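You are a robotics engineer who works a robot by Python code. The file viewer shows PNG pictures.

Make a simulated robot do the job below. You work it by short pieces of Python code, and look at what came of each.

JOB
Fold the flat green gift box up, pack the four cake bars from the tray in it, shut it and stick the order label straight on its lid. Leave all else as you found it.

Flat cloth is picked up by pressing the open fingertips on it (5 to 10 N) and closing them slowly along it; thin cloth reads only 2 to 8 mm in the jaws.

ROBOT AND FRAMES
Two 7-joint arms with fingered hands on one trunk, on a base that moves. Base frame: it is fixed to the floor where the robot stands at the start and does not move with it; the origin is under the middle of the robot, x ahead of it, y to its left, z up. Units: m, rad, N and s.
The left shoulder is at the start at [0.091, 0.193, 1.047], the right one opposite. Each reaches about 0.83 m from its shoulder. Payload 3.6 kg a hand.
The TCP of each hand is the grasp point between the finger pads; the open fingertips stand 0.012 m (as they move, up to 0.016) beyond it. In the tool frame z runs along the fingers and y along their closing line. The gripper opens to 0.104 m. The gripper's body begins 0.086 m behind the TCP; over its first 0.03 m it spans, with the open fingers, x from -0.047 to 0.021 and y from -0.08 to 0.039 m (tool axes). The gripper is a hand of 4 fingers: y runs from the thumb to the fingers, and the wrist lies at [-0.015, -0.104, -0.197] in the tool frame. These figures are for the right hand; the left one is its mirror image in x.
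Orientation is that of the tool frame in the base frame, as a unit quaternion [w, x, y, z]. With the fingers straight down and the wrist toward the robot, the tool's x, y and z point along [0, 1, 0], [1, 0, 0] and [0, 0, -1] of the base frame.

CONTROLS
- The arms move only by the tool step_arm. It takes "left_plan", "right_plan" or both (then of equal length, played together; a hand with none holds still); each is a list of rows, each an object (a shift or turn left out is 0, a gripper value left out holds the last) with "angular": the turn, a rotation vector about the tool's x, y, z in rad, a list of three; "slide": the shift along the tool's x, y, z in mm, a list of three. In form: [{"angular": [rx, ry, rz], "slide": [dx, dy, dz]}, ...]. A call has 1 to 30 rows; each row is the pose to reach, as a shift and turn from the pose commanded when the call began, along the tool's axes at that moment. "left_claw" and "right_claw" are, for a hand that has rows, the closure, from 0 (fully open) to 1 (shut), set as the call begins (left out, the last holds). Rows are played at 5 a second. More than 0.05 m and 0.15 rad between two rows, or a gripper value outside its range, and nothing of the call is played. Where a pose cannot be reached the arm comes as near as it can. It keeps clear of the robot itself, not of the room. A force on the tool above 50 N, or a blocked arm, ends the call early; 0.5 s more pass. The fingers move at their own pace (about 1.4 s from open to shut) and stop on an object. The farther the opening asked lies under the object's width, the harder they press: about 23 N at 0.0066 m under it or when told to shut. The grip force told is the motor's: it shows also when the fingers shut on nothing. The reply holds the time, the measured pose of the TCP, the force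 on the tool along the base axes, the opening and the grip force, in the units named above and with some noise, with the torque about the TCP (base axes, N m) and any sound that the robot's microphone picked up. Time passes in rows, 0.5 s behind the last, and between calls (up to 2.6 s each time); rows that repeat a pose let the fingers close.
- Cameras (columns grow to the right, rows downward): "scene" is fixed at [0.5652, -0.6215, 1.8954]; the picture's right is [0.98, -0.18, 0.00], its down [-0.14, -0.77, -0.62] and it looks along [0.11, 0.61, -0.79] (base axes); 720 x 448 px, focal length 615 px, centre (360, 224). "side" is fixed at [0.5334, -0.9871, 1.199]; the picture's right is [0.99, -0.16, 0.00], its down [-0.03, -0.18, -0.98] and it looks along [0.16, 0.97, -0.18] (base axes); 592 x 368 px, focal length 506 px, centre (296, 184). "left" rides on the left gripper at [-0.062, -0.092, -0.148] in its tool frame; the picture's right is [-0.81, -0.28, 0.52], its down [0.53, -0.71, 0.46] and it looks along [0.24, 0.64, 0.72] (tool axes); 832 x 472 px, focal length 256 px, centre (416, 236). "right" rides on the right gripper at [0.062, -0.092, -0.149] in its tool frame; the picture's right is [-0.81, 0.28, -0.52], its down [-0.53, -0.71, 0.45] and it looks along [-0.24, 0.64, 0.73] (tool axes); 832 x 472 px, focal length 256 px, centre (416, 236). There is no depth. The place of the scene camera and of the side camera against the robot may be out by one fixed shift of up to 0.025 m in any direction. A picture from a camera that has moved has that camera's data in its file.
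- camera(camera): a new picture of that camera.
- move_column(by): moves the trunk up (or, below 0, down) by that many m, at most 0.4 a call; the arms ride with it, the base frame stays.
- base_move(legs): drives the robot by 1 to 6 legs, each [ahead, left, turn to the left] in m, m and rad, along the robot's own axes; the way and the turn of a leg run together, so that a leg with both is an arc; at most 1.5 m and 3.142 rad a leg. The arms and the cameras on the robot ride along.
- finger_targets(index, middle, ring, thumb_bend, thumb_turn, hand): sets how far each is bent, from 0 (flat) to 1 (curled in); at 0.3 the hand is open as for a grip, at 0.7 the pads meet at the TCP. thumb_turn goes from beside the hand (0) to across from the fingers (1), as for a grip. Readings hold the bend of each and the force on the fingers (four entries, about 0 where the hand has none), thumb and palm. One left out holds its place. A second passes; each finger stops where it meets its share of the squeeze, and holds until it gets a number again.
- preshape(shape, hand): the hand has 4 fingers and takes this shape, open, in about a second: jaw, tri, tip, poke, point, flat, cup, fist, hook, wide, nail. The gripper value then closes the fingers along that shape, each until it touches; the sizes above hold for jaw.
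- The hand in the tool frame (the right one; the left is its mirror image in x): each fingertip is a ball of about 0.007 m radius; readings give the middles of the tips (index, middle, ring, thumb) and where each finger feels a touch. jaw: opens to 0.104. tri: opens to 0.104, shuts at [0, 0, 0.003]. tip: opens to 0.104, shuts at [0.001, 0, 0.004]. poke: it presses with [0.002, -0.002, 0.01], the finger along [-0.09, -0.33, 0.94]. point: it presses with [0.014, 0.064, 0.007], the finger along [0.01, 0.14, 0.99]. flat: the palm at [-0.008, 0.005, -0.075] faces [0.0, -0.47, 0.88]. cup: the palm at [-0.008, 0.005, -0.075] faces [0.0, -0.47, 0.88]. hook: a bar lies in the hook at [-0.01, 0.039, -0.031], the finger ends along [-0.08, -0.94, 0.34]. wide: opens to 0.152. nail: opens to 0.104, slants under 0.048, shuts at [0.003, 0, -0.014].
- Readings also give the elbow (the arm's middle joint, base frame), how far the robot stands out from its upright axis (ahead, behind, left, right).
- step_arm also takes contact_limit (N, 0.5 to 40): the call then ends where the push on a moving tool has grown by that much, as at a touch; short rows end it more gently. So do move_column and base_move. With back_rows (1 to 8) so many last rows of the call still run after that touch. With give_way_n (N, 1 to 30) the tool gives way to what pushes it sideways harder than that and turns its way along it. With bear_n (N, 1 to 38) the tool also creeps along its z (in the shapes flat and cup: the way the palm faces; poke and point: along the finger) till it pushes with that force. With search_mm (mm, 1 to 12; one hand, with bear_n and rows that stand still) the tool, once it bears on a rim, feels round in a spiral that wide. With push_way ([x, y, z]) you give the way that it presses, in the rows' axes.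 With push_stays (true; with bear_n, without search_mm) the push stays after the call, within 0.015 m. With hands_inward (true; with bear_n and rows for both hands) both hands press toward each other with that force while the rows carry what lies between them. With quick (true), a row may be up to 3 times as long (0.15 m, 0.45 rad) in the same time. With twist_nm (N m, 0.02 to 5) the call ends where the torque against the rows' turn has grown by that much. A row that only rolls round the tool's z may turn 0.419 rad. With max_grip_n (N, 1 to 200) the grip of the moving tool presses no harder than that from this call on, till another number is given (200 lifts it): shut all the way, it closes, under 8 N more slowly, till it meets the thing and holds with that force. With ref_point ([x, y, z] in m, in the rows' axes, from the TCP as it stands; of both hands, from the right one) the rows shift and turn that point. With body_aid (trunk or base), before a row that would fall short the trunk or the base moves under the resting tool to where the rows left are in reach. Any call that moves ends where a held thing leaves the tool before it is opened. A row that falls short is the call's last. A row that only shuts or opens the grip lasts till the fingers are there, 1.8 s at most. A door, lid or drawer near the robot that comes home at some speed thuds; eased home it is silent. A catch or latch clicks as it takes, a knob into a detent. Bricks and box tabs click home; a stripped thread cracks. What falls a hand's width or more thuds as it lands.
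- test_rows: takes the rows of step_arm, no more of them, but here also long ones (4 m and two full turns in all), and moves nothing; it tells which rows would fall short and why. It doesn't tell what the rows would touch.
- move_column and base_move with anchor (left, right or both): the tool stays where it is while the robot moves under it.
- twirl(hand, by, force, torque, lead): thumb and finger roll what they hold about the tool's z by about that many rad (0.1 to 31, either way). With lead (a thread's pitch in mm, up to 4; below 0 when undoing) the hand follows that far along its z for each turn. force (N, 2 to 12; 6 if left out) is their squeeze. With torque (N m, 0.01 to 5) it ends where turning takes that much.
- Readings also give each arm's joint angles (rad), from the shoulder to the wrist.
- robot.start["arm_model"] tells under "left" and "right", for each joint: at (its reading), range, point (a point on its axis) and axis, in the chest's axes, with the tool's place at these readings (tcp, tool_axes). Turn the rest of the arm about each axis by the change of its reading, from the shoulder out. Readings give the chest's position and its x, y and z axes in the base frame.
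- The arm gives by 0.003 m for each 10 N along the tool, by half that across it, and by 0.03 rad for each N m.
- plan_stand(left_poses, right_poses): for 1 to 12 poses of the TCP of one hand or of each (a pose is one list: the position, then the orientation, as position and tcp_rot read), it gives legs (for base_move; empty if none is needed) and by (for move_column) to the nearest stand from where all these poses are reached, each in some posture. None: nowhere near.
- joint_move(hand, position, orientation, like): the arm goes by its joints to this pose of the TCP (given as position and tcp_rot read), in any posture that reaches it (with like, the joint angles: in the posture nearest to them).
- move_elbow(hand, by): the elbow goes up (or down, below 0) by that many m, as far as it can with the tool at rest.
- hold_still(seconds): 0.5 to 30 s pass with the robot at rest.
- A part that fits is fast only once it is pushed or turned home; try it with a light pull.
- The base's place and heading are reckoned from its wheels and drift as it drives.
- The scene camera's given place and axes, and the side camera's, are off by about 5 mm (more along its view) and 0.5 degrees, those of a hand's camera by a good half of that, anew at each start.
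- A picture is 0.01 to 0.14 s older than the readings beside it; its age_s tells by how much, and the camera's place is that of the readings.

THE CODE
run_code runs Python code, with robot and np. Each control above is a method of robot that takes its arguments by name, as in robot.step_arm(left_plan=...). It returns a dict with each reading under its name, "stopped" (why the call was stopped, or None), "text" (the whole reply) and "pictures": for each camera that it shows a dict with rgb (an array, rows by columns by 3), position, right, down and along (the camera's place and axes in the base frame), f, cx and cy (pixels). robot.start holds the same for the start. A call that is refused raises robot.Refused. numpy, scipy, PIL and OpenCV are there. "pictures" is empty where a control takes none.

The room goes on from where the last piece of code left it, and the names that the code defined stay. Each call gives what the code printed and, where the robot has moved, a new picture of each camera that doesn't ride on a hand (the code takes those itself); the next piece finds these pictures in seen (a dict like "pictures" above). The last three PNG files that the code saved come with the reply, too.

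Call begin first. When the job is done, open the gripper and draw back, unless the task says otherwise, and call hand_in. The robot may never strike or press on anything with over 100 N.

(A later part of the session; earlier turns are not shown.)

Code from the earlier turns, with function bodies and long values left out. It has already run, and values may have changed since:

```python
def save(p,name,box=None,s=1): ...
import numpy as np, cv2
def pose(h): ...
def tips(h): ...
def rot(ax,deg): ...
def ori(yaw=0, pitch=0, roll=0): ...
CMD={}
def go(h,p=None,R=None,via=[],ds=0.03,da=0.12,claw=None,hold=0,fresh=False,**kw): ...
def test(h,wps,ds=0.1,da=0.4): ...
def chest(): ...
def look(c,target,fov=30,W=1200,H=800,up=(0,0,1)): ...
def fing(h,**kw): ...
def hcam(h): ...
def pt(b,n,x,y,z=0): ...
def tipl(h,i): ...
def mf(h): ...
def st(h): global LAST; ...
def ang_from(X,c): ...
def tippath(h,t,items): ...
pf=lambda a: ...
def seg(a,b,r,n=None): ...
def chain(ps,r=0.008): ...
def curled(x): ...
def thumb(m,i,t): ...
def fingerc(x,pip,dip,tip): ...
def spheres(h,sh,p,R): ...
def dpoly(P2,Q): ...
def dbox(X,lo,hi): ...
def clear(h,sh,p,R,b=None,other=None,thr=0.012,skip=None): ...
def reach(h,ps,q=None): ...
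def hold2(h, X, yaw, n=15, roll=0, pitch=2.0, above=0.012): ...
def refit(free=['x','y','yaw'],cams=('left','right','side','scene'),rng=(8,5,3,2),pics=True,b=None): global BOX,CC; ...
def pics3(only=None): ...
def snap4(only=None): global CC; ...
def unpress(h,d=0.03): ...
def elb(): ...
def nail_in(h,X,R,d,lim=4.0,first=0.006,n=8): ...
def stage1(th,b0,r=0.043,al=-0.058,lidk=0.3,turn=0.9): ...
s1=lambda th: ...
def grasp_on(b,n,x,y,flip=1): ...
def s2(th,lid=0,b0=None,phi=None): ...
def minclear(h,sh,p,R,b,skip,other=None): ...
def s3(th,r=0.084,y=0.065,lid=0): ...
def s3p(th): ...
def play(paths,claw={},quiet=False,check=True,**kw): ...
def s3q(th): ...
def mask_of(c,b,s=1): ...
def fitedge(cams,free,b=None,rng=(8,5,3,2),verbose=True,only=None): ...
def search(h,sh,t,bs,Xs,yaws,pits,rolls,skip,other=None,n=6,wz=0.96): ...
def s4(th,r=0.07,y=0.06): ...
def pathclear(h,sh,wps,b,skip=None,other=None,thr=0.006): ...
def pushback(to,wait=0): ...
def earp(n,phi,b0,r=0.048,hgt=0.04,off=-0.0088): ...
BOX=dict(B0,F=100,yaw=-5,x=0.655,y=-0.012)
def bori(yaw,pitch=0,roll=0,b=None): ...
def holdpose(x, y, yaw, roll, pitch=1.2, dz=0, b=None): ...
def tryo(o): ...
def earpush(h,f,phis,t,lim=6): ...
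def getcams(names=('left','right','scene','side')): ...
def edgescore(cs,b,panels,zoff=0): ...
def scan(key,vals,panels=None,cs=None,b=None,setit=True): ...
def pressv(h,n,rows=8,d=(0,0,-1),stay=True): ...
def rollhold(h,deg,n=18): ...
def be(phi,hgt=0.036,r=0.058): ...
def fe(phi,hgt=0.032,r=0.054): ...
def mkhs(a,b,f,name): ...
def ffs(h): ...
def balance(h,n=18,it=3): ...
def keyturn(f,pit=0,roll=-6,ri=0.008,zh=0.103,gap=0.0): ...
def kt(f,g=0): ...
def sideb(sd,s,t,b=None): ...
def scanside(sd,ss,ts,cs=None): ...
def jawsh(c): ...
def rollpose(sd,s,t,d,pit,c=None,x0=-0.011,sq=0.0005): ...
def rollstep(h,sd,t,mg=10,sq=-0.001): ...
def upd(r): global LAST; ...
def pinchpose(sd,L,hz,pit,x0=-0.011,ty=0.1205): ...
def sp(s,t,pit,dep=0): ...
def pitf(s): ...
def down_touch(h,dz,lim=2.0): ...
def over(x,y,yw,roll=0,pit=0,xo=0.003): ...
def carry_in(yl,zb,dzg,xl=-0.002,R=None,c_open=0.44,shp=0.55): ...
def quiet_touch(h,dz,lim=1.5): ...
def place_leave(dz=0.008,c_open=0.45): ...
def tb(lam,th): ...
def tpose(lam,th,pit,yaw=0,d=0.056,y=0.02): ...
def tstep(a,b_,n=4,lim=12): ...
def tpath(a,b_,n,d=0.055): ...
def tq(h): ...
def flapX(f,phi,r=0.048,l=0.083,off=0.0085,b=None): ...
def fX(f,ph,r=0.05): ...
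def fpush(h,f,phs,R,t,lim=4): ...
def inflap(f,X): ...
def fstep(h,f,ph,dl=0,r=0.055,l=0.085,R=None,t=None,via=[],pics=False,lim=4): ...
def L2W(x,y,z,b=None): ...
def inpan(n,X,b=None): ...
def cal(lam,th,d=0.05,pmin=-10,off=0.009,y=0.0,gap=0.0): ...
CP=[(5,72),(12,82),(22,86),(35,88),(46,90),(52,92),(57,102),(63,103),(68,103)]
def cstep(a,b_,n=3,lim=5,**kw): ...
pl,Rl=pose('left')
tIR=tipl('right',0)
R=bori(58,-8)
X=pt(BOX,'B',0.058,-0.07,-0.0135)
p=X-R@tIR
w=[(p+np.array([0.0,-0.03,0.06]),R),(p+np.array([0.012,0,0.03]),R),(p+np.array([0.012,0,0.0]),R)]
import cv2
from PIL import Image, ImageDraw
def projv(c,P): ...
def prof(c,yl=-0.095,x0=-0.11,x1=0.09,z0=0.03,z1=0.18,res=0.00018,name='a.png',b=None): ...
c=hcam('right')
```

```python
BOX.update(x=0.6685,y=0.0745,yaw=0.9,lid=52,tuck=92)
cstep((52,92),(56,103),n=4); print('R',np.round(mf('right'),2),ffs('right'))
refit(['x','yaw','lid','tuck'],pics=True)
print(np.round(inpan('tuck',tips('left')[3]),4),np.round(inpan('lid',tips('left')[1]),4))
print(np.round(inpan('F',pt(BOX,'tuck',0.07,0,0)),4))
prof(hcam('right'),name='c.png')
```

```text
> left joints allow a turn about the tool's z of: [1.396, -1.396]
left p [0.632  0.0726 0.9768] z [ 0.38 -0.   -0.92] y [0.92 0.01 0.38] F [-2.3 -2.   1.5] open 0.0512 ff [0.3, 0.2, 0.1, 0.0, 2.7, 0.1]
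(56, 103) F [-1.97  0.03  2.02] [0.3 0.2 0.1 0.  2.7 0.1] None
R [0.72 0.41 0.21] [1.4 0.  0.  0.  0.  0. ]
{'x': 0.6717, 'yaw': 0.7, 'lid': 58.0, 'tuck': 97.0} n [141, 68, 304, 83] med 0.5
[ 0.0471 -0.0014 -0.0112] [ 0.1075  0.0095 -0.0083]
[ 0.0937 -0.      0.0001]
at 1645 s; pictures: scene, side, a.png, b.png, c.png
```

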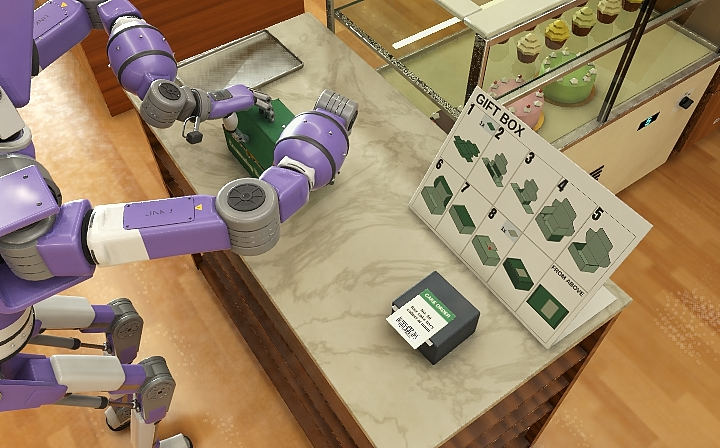

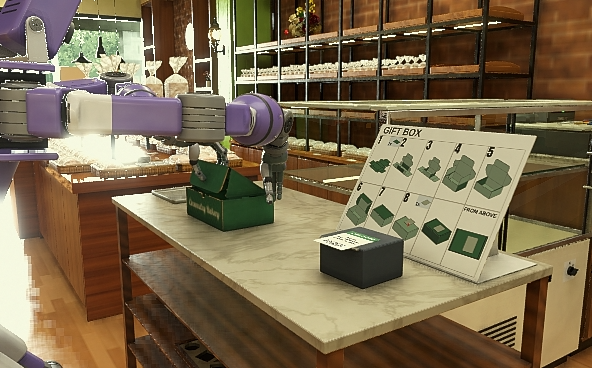

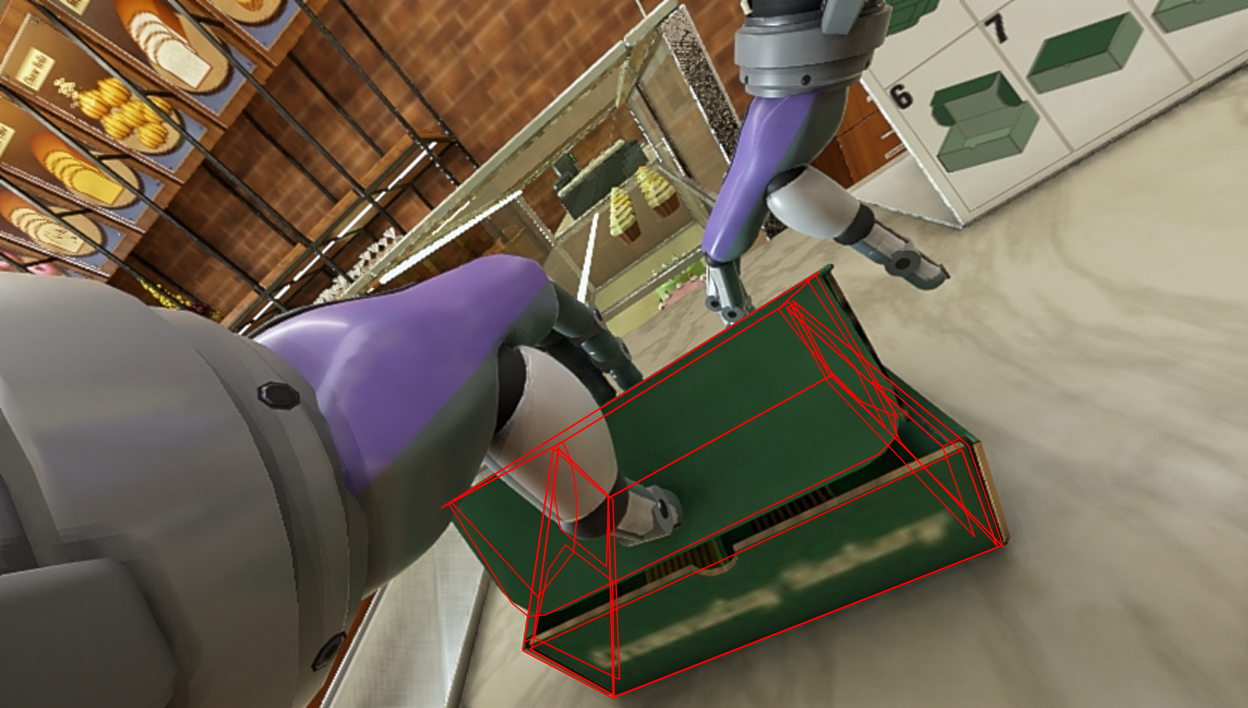

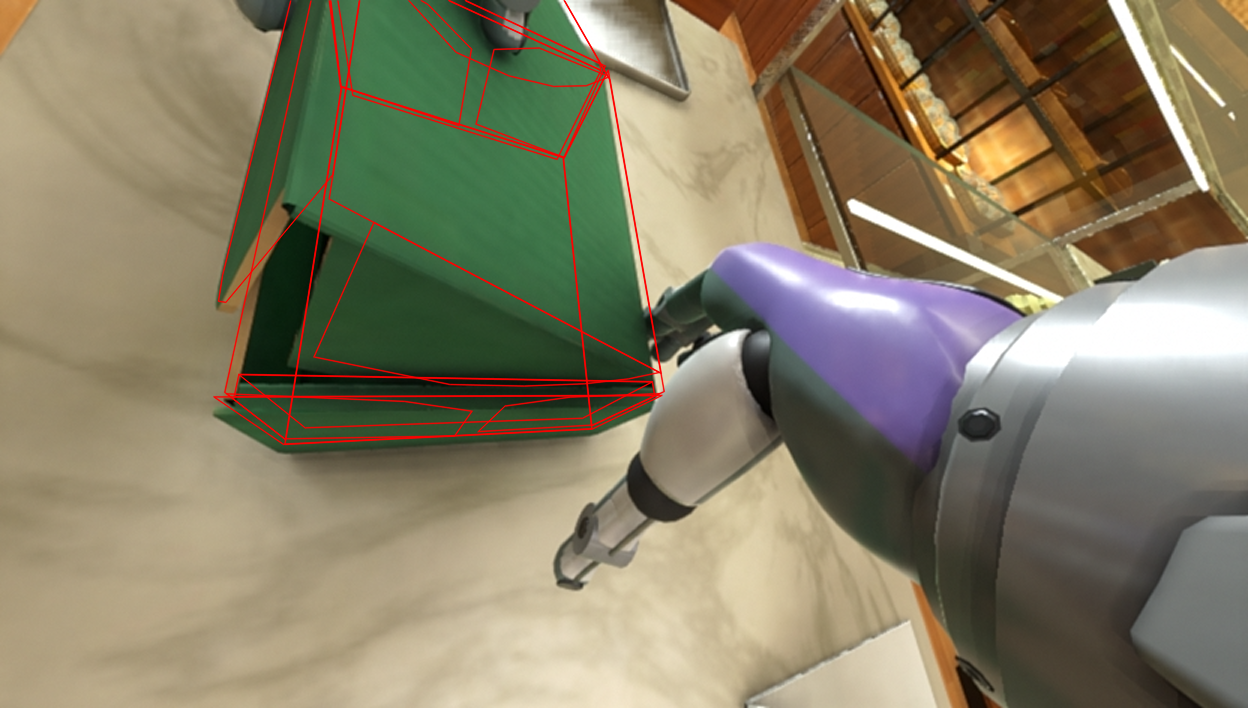

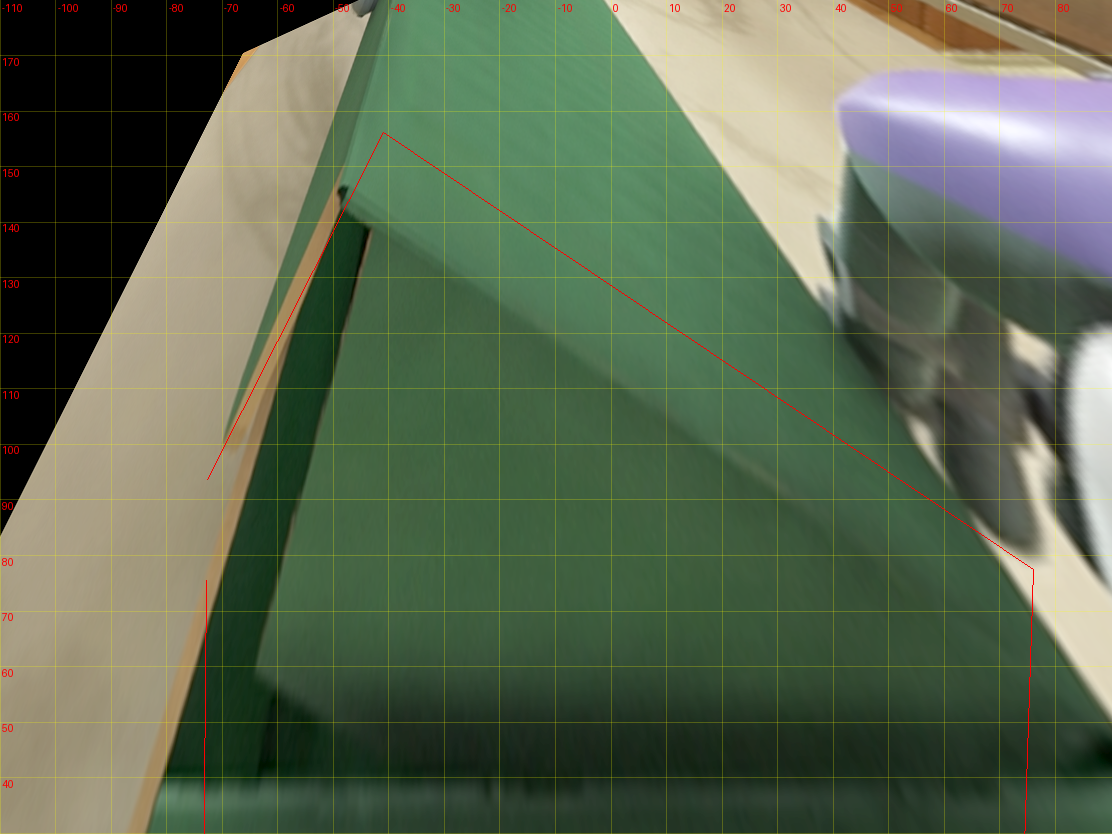

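```python
BOX.update(B=90.3,lid=56,y=0.0735)
refit(['x','y','yaw','lid','tuck'],pics=False)
print(np.round(inpan('tuck',tips('left')[3]),4),np.round(inpan('lid',tips('left')[1]),4),np.round(inpan('F',pt(BOX,'tuck',0.07,0,0)),4))
p,R=pose('left'); P0=CMD['left'][0].copy(); R0=CMD['left'][1].copy()
go('left',P0+np.array([0.004,0,-0.008]),rot([0,-1,0],4)@R0 if False else bori(0,27),ds=0.003,hold=2,contact_limit=3)
print(np.round(mf('left'),2),ffs('left'),np.round(mf('right'),2))
BOX['tuck']+=6; BOX['lid']+=2
refit(['x','y','yaw','lid','tuck'],pics=True)
print(np.round(inpan('tuck',tips('left')[3]),4),np.round(inpan('lid',tips('left')[1]),4),np.round(inpan('F',pt(BOX,'tuck',0.07,0,0)),4))
save(look(hcam('right'),pt(BOX,'F',0.08,-0.08,0),45),'c.png')
```

```text
{'x': 0.6715, 'y': 0.0709, 'yaw': 0.7, 'lid': 55.1, 'tuck': 99.8} n [148, 160, 308, 78] med 0.54
[ 0.047   0.0022 -0.0103] [ 0.105   0.0131 -0.0088] [0.094  0.     0.0004]
  > left joints allow a turn about the tool's z of: [1.396, -1.222]
left p [0.6356 0.0759 0.9682] z [ 0.45 -0.   -0.9 ] y [0.9  0.01 0.45] F [-2.5  0.3  0.7] open 0.0544 ff [0.0, 0.0, 0.1, 0.0, 2.9, 0.1]
[-2.23  0.79  2.17] [0.  0.  0.1 0.  2.9 0.1] [2.28 0.12 1.  ]
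{'x': 0.674, 'y': 0.0696, 'yaw': -1.9, 'lid': 58.6, 'tuck': 99.1} n [138, 141, 304, 72] med 0.59
[ 0.0472  0.0047 -0.004 ] [ 0.1     0.018  -0.0114] [ 0.0855 -0.     -0.0012]
at 1646 s; pictures: scene, side, a.png, b.png, c.png
```

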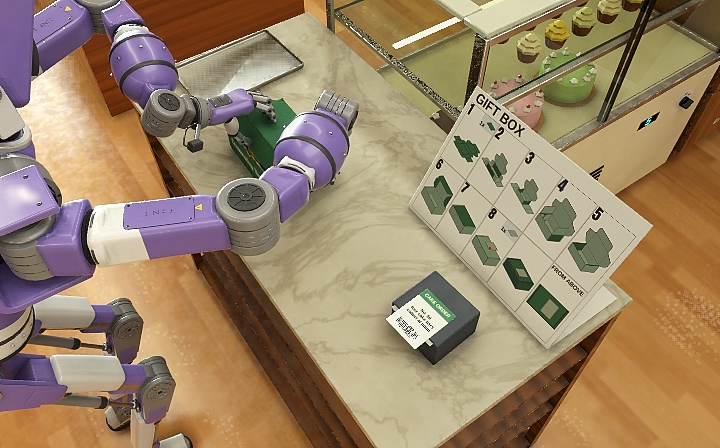

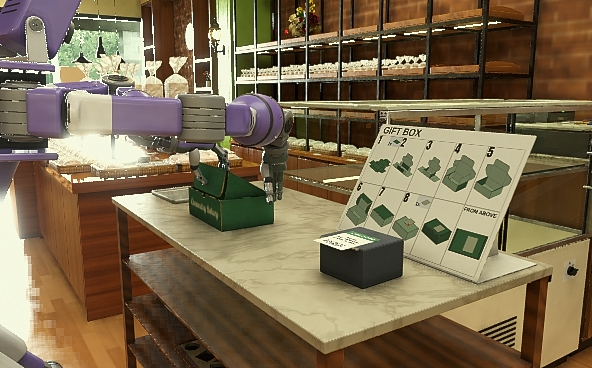

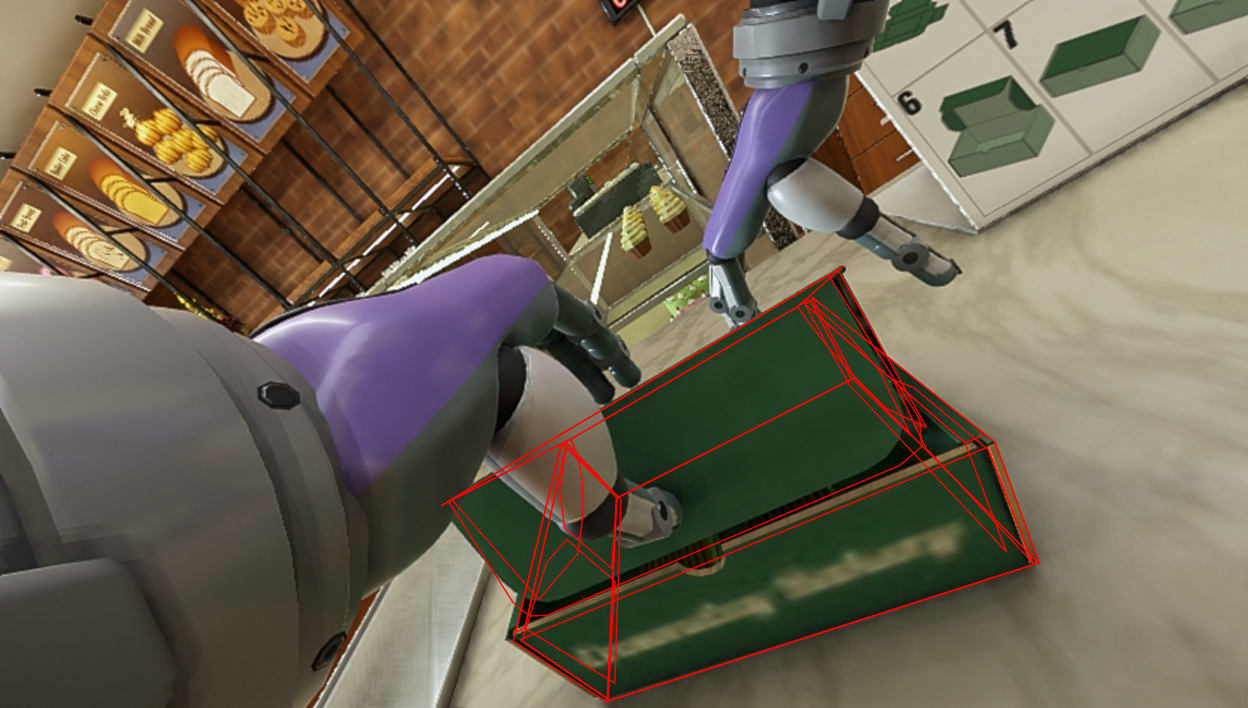

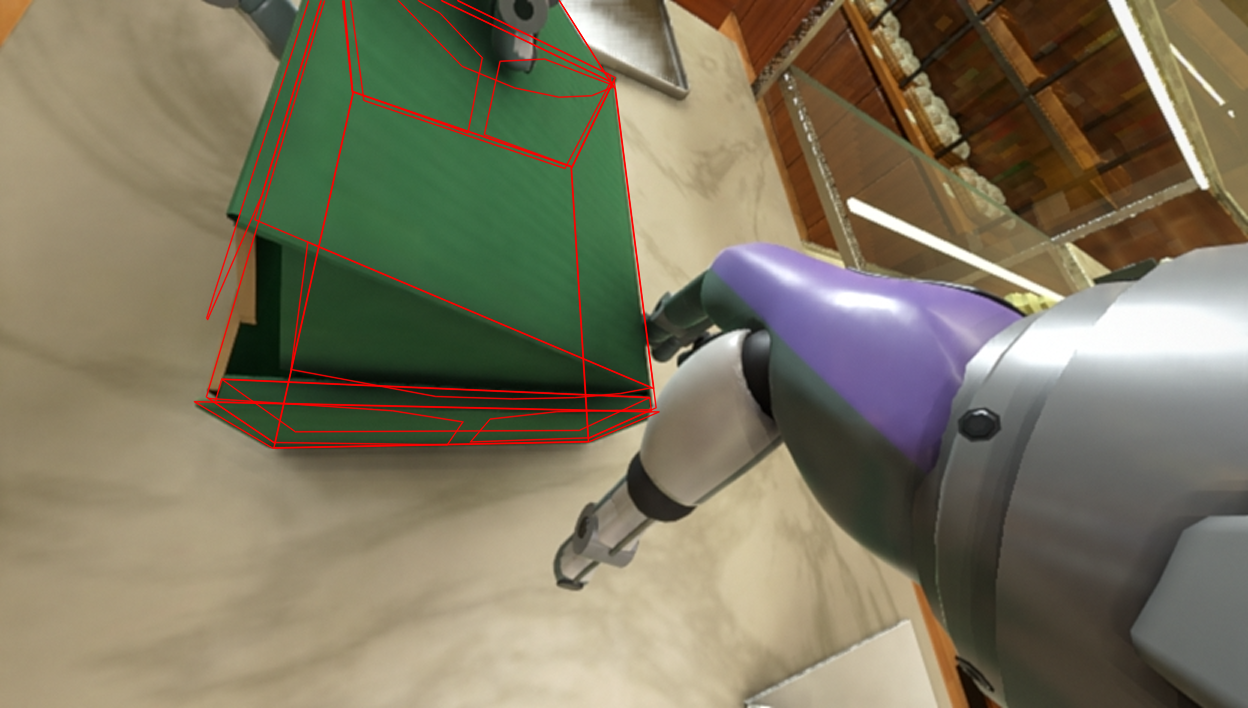

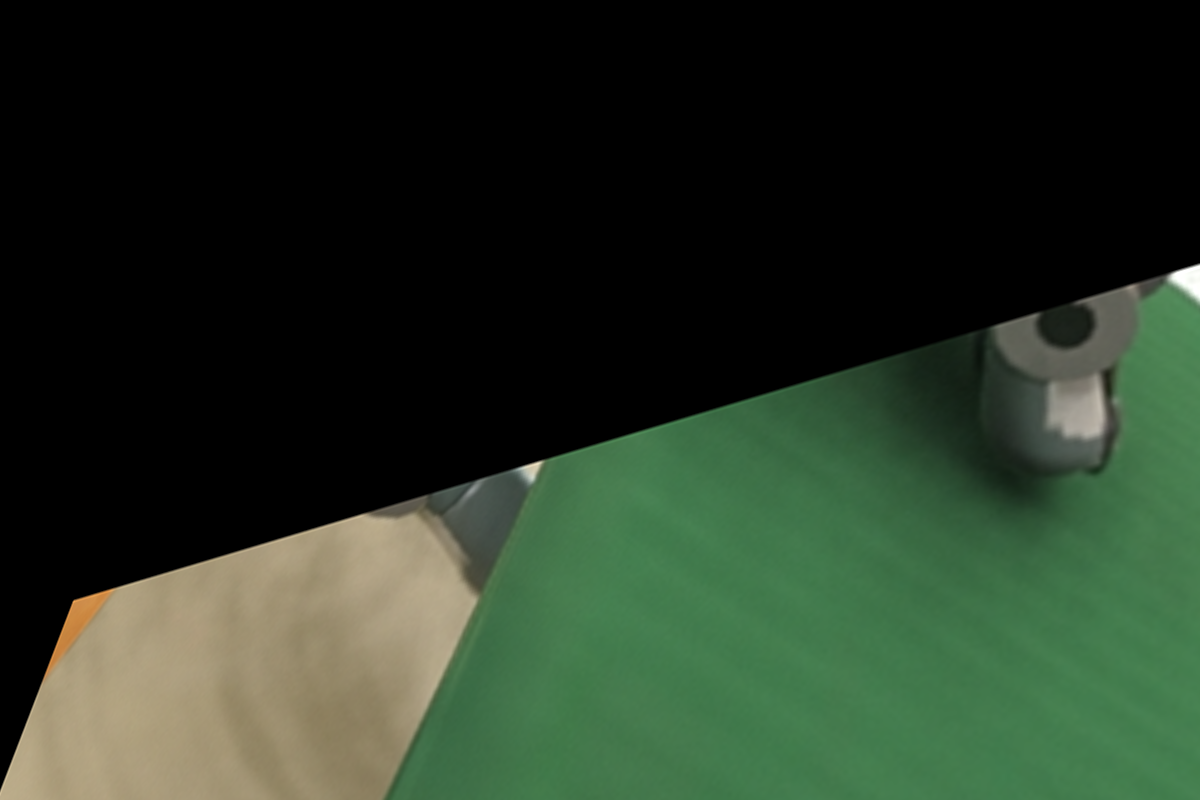

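```python
BOX.update(lid=61,tuck=104)
refit(['lid','tuck'],pics=False)
print(np.round(inpan('tuck',tips('left')[3]),4),np.round(inpan('lid',tips('left')[1]),4),np.round(inpan('F',pt(BOX,'tuck',0.07,0,0)),4), tips('left')[3])
P0=CMD['left'][0].copy()
go('left',P0+np.array([-0.001,0,-0.012]),bori(0,28),ds=0.003,hold=2,contact_limit=2.5)
print(np.round(mf('left'),2),ffs('left'),np.round(mf('right'),2),tips('left')[3])
BOX['lid']+=4
refit(['x','y','yaw','lid','tuck'],pics=True)
print(np.round(inpan('tuck',tips('left')[3]),4),np.round(inpan('lid',tips('left')[1]),4),np.round(inpan('F',pt(BOX,'tuck',0.07,0,0)),4))
save(look(hcam('left'),pt(BOX,'F',0.075,0.0,0),80),'a.png')
```

```text
{'lid': 58.6, 'tuck': 99.0} n [134, 145, 311, 71] med 0.61
[ 0.0473  0.0047 -0.004 ] [ 0.1     0.018  -0.0114] [ 0.0855 -0.     -0.0012] [0.6051 0.0766 0.9491]
  > left joints allow a turn about the tool's z of: [1.571, -1.222]
left p [0.6353 0.0734 0.9565] z [ 0.46 -0.02 -0.89] y [ 0.89 -0.03  0.46] F [-2.3  0.5  2.4] open 0.0544 ff [0.5, 0.9, 0.0, 0.0, 2.3, 0.0]
[-2.15  0.92  1.87] [0.5 0.9 0.  0.  2.3 0. ] [2.42 0.55 0.88] [0.6062 0.0747 0.9378]
{'x': 0.6765, 'y': 0.0677, 'yaw': -2.2, 'lid': 63.1, 'tuck': 102.5} n [225, 146, 341, 75] med 0.7
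[ 0.0469  0.0044 -0.0063] [ 0.096   0.0158 -0.0082] [0.0729 0.     0.0028]
at 1648 s; pictures: scene, side, b.png, c.png, a.png
```

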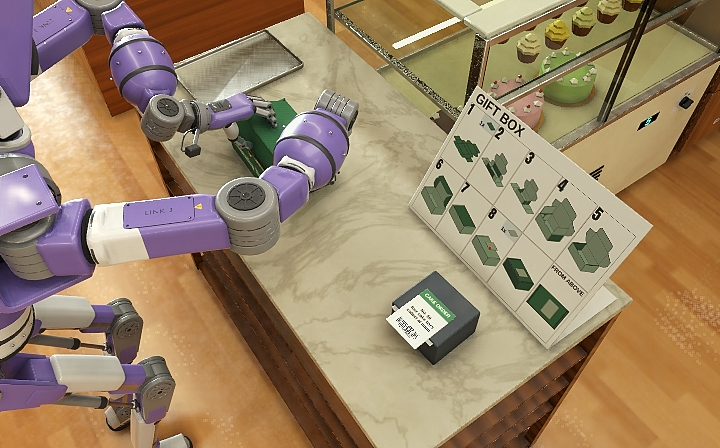

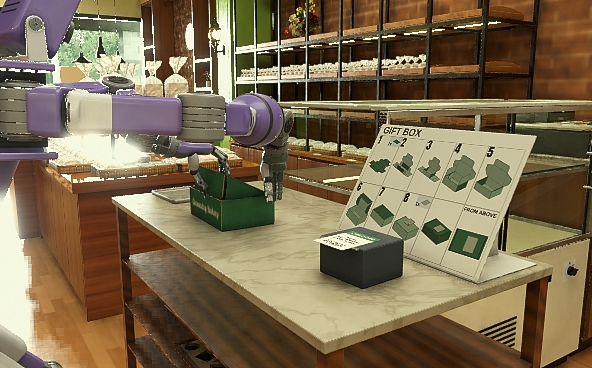

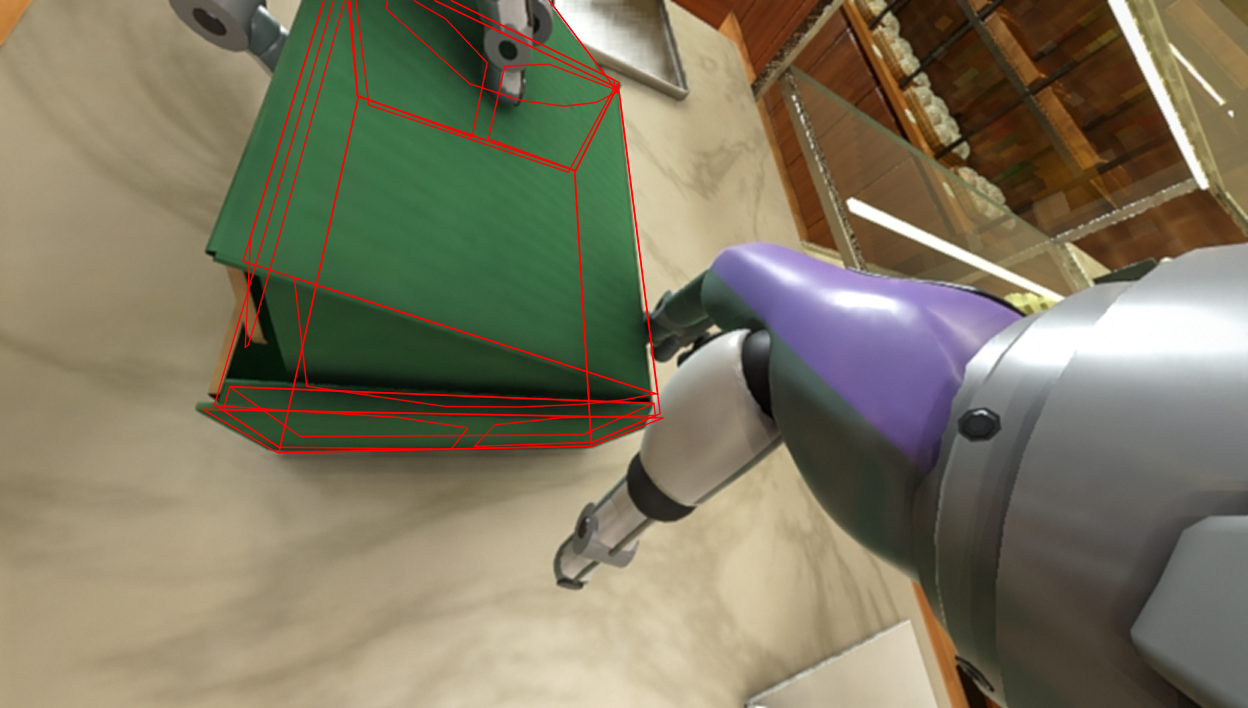

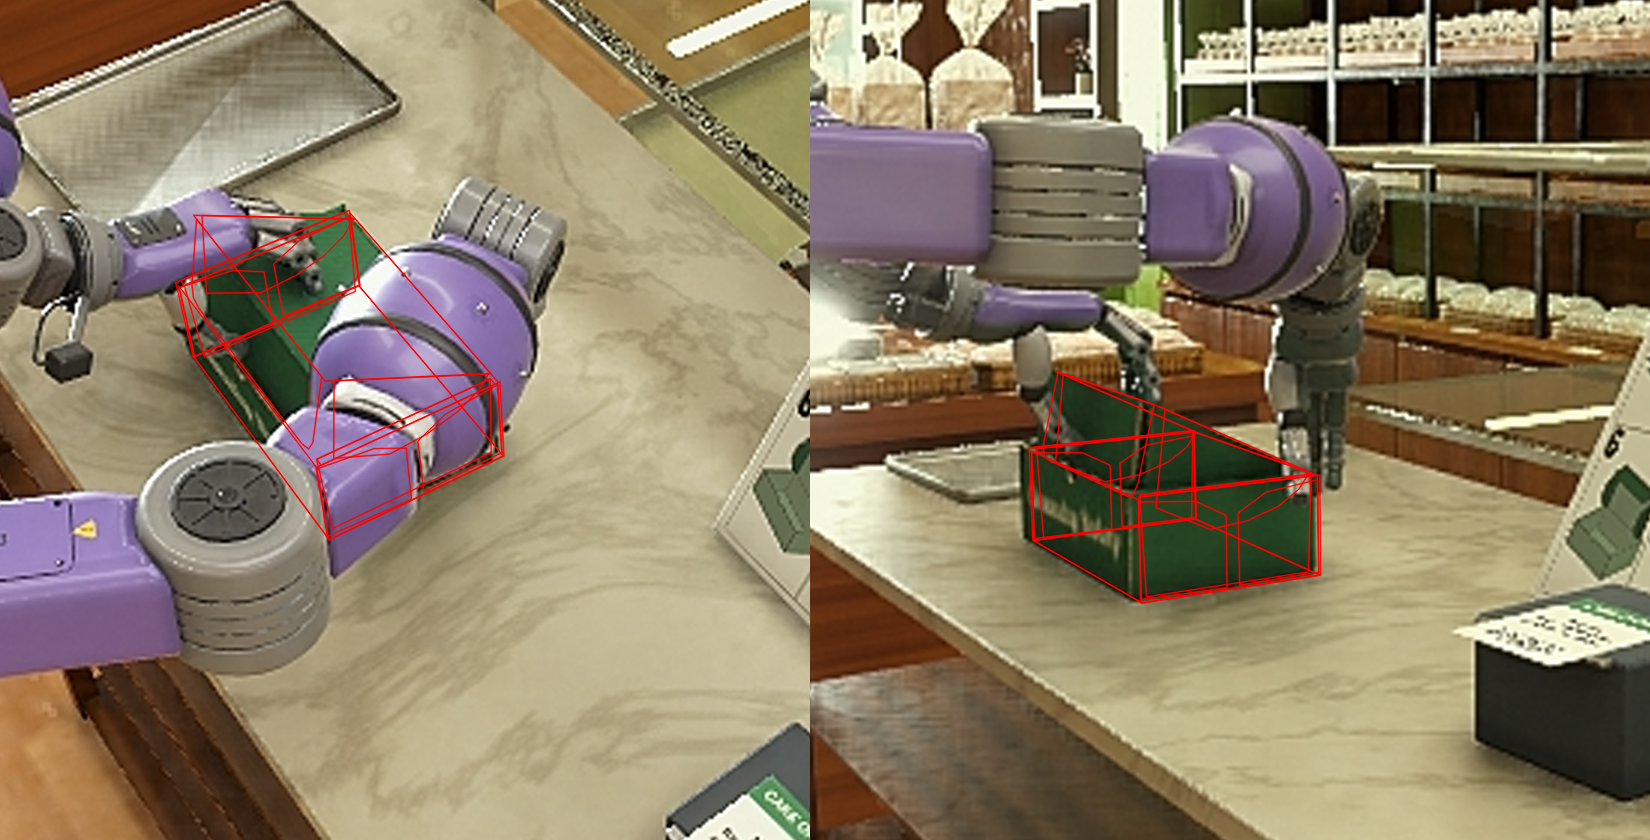

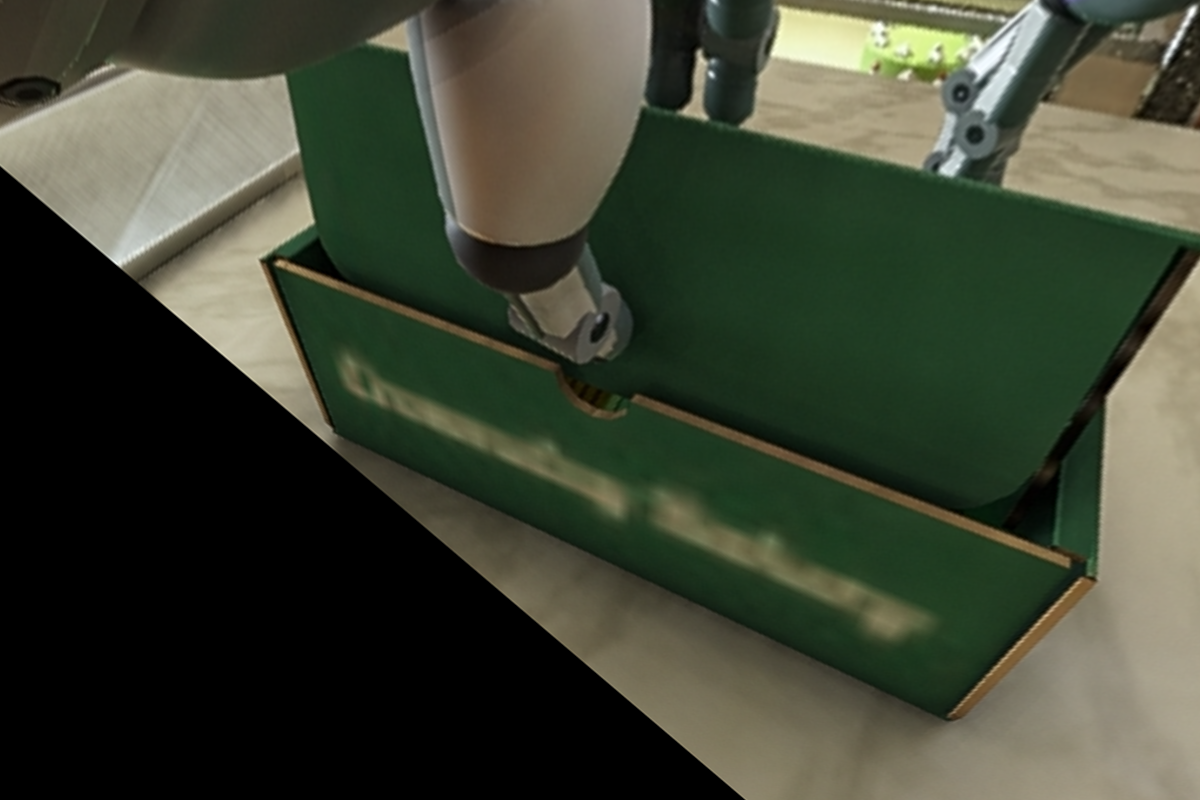

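```python
P0=CMD['left'][0].copy()
go('left',P0+np.array([-0.004,0,-0.008]),bori(0,28),ds=0.003,hold=2,contact_limit=2.5)
print(np.round(mf('left'),2),ffs('left'),np.round(mf('right'),2),tips('left')[3])
fing('left',thumb_bend=0.33); st('left')
BOX['lid']+=3; BOX['tuck']=99
refit(['x','y','yaw','lid'],pics=True)
save(look(hcam('left'),pt(BOX,'F',0.075,0.0,0),80),'a.png')
```

```text
> left joints allow a turn about the tool's z of: [1.571, -1.222]
left p [0.632  0.0728 0.9478] z [ 0.47 -0.02 -0.88] y [ 0.88 -0.03  0.47] F [-1.4 -0.2  1.9] open 0.0548 ff [1.8, 1.6, 0.0, 0.1, 2.1, 0.0]
[-1.45  0.54  2.81] [1.8 1.6 0.  0.1 2.1 0. ] [ 1.46 -1.24  0.19] [0.6007 0.0735 0.9278]
left F [0.39 0.5  0.48] idx [0.6652 0.0677 0.9606] thb [0.5847 0.0791 0.9203] ff [0.5, 0.3, 0.0, 0.1, 0.1, 0.0] left_touch: [[-0.005, 0.0299, 0.0077], -, -, -] []
{'x': 0.6743, 'y': 0.0681, 'yaw': -3.5, 'lid': 68.4} n [190, 150, 373, 57] med 0.35
at 1651 s; pictures: scene, side, b.png, c.png, a.png
```

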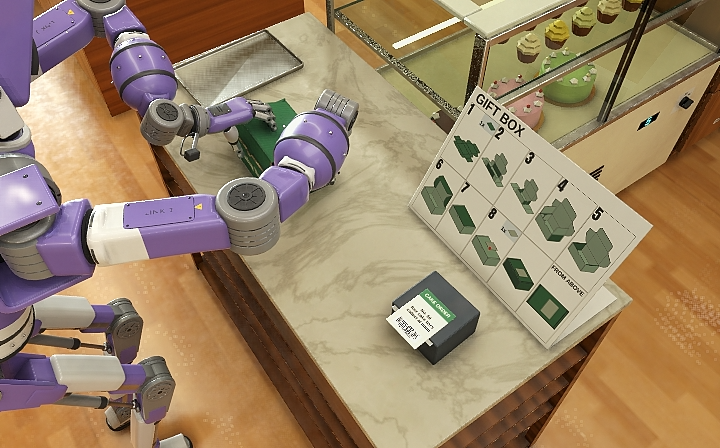

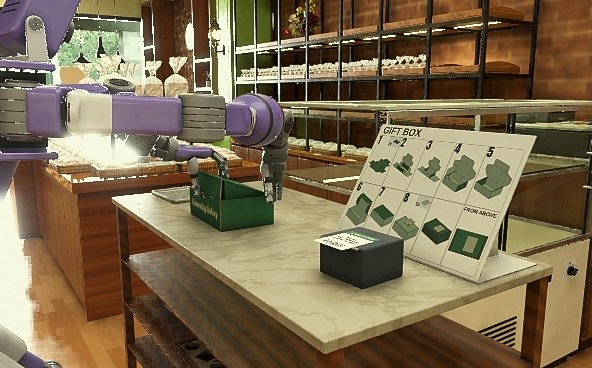

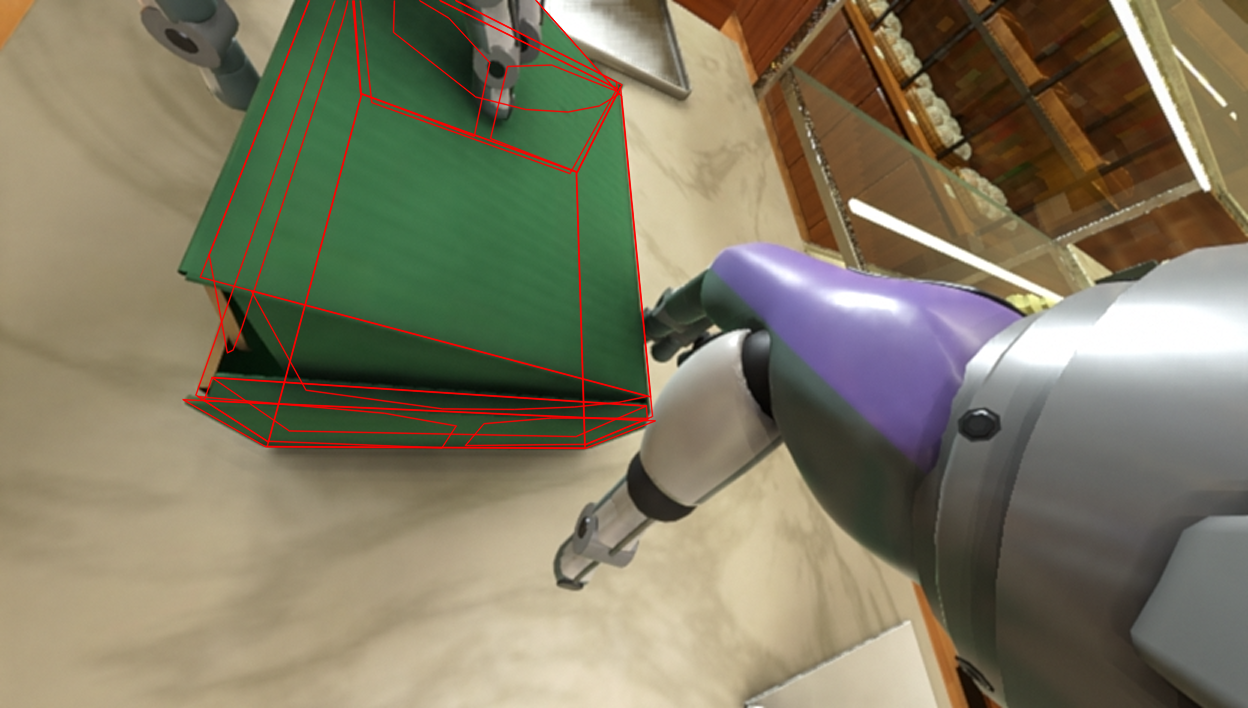

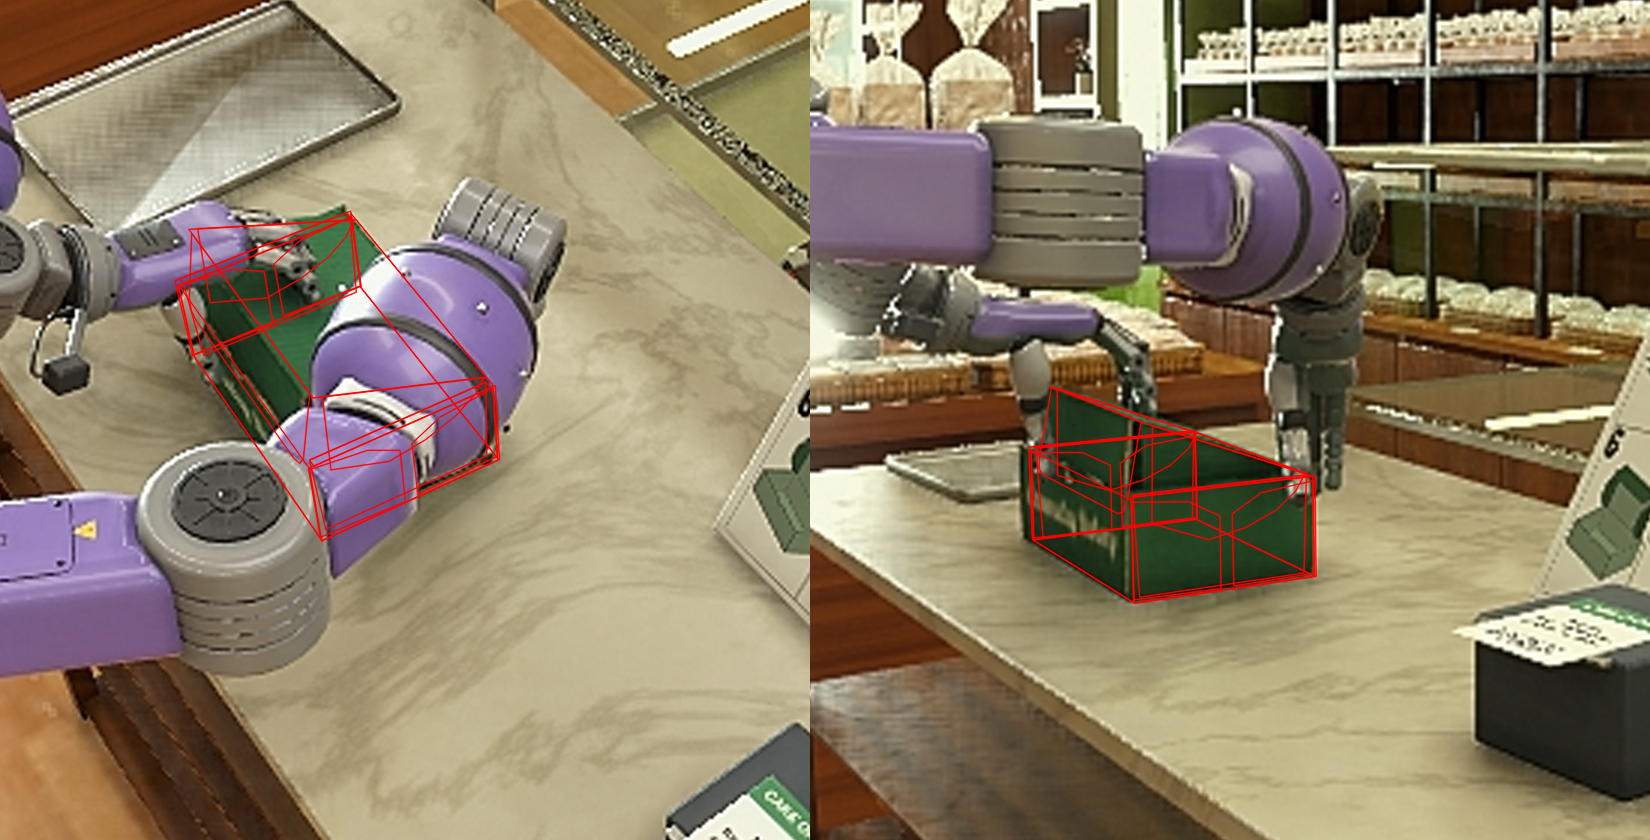

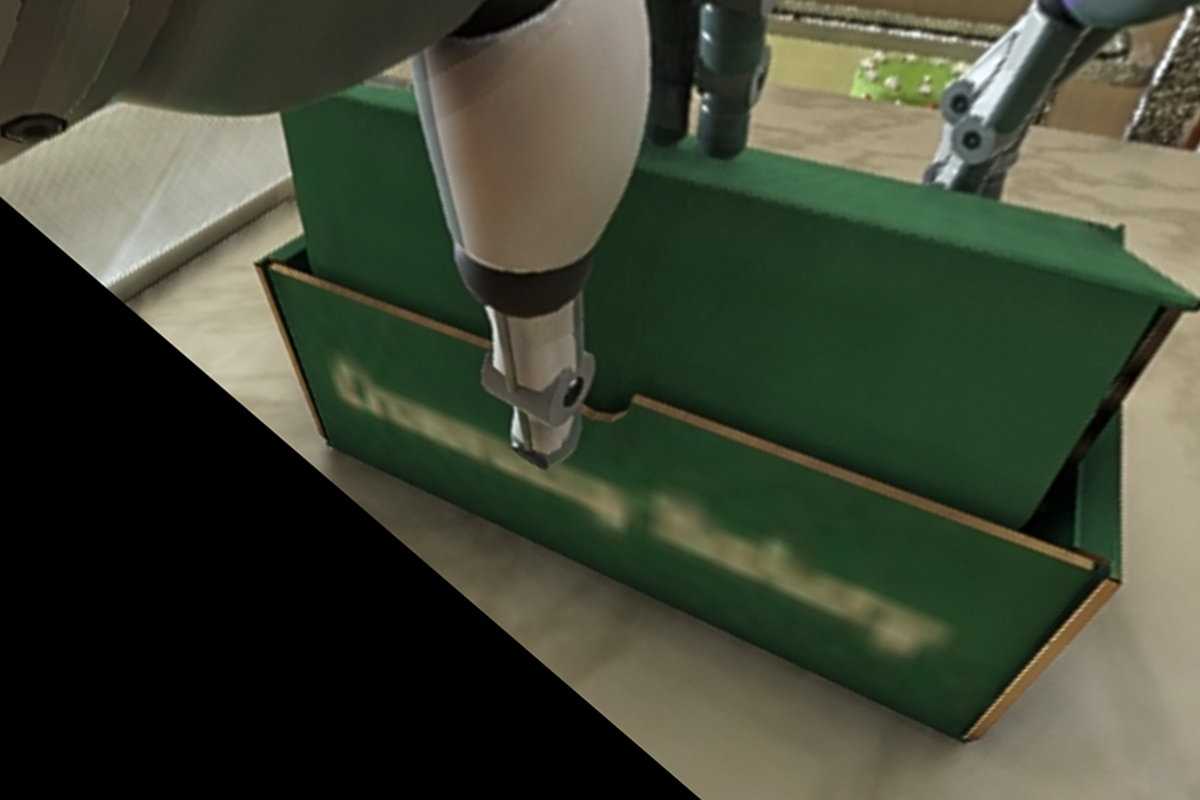

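```python
p,R=pose('right')
go('right',np.array([0.70,-0.17,0.97]),ori(70,20),via=[(p+np.array([0.012,-0.005,0.01]),R),(p+np.array([0.01,-0.04,0.05]),R)])
tI=tipl('left',0); tM=tipl('left',1)
def lidp(lam,l,P=24,y=0.0,off=0.009):
    b=dict(BOX,lid=lam); R=bori(0,P); return pt(b,'lid',l,y,-off)-R@((tI+tM)/2),R
print(inpan('lid',(tips('left')[0]+tips('left')[1])/2))
for ws in [[(72,0.098,27),(76,0.103,26),(80,0.108,25)],[(83,0.111,24),(86,0.114,24)]]:
    ww=[lidp(*t,y=0.008) for t in ws]
    go('left',*ww[-1],via=ww[:-1],ds=0.005,hold=2,contact_limit=5)
    print(np.round(mf('left'),2),ffs('left'),np.round(tips('left')[0],4))
BOX.update(lid=86,tuck=90)
refit(['x','y','yaw','lid'],pics=True)
save(look(hcam('left'),pt(BOX,'F',0.075,0.0,0),80),'a.png')
```

```text
> right joints allow a turn about the tool's z of: [4.014, -0.873]
right p [ 0.6994 -0.1673  0.9696] z [ 0.12  0.32 -0.94] y [0.32 0.88 0.34] F [-0.3 -0.1 -1.2] open 0.1025 ff [0.0, 0.0, 0.1, 0.0, 0.0, 0.1]
[ 0.092   0.0059 -0.0095]
  > left joints allow a turn about the tool's z of: [1.571, -1.222]
left p [0.609  0.0773 0.9359] z [ 0.42 -0.03 -0.91] y [ 0.9  -0.05  0.42] F [ 1.  -0.3  1.6] open 0.0764 ff [0.4, 1.4, 0.1, 0.0, 0.0, 0.0]
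[ 1.07 -0.73  1.45] [0.4 1.4 0.1 0.  0.  0. ] [0.6416 0.0694 0.9473]
  > left joints allow a turn about the tool's z of: [1.571, -1.222]
left p [0.6015 0.0778 0.9246] z [ 0.4  -0.03 -0.91] y [ 0.91 -0.06  0.4 ] F [-0.4 -0.7  2.3] open 0.0763 ff [0.3, 2.5, 0.0, 0.1, 0.1, 0.1]
[ 0.95 -0.67  3.11] [0.3 2.5 0.  0.1 0.1 0.1] [0.6344 0.0699 0.9353]
{'x': 0.674, 'y': 0.0688, 'yaw': -3.6, 'lid': 84.2} n [166, 333, 383, 286] med 0.59
at 1657 s; pictures: scene, side, b.png, c.png, a.png
```

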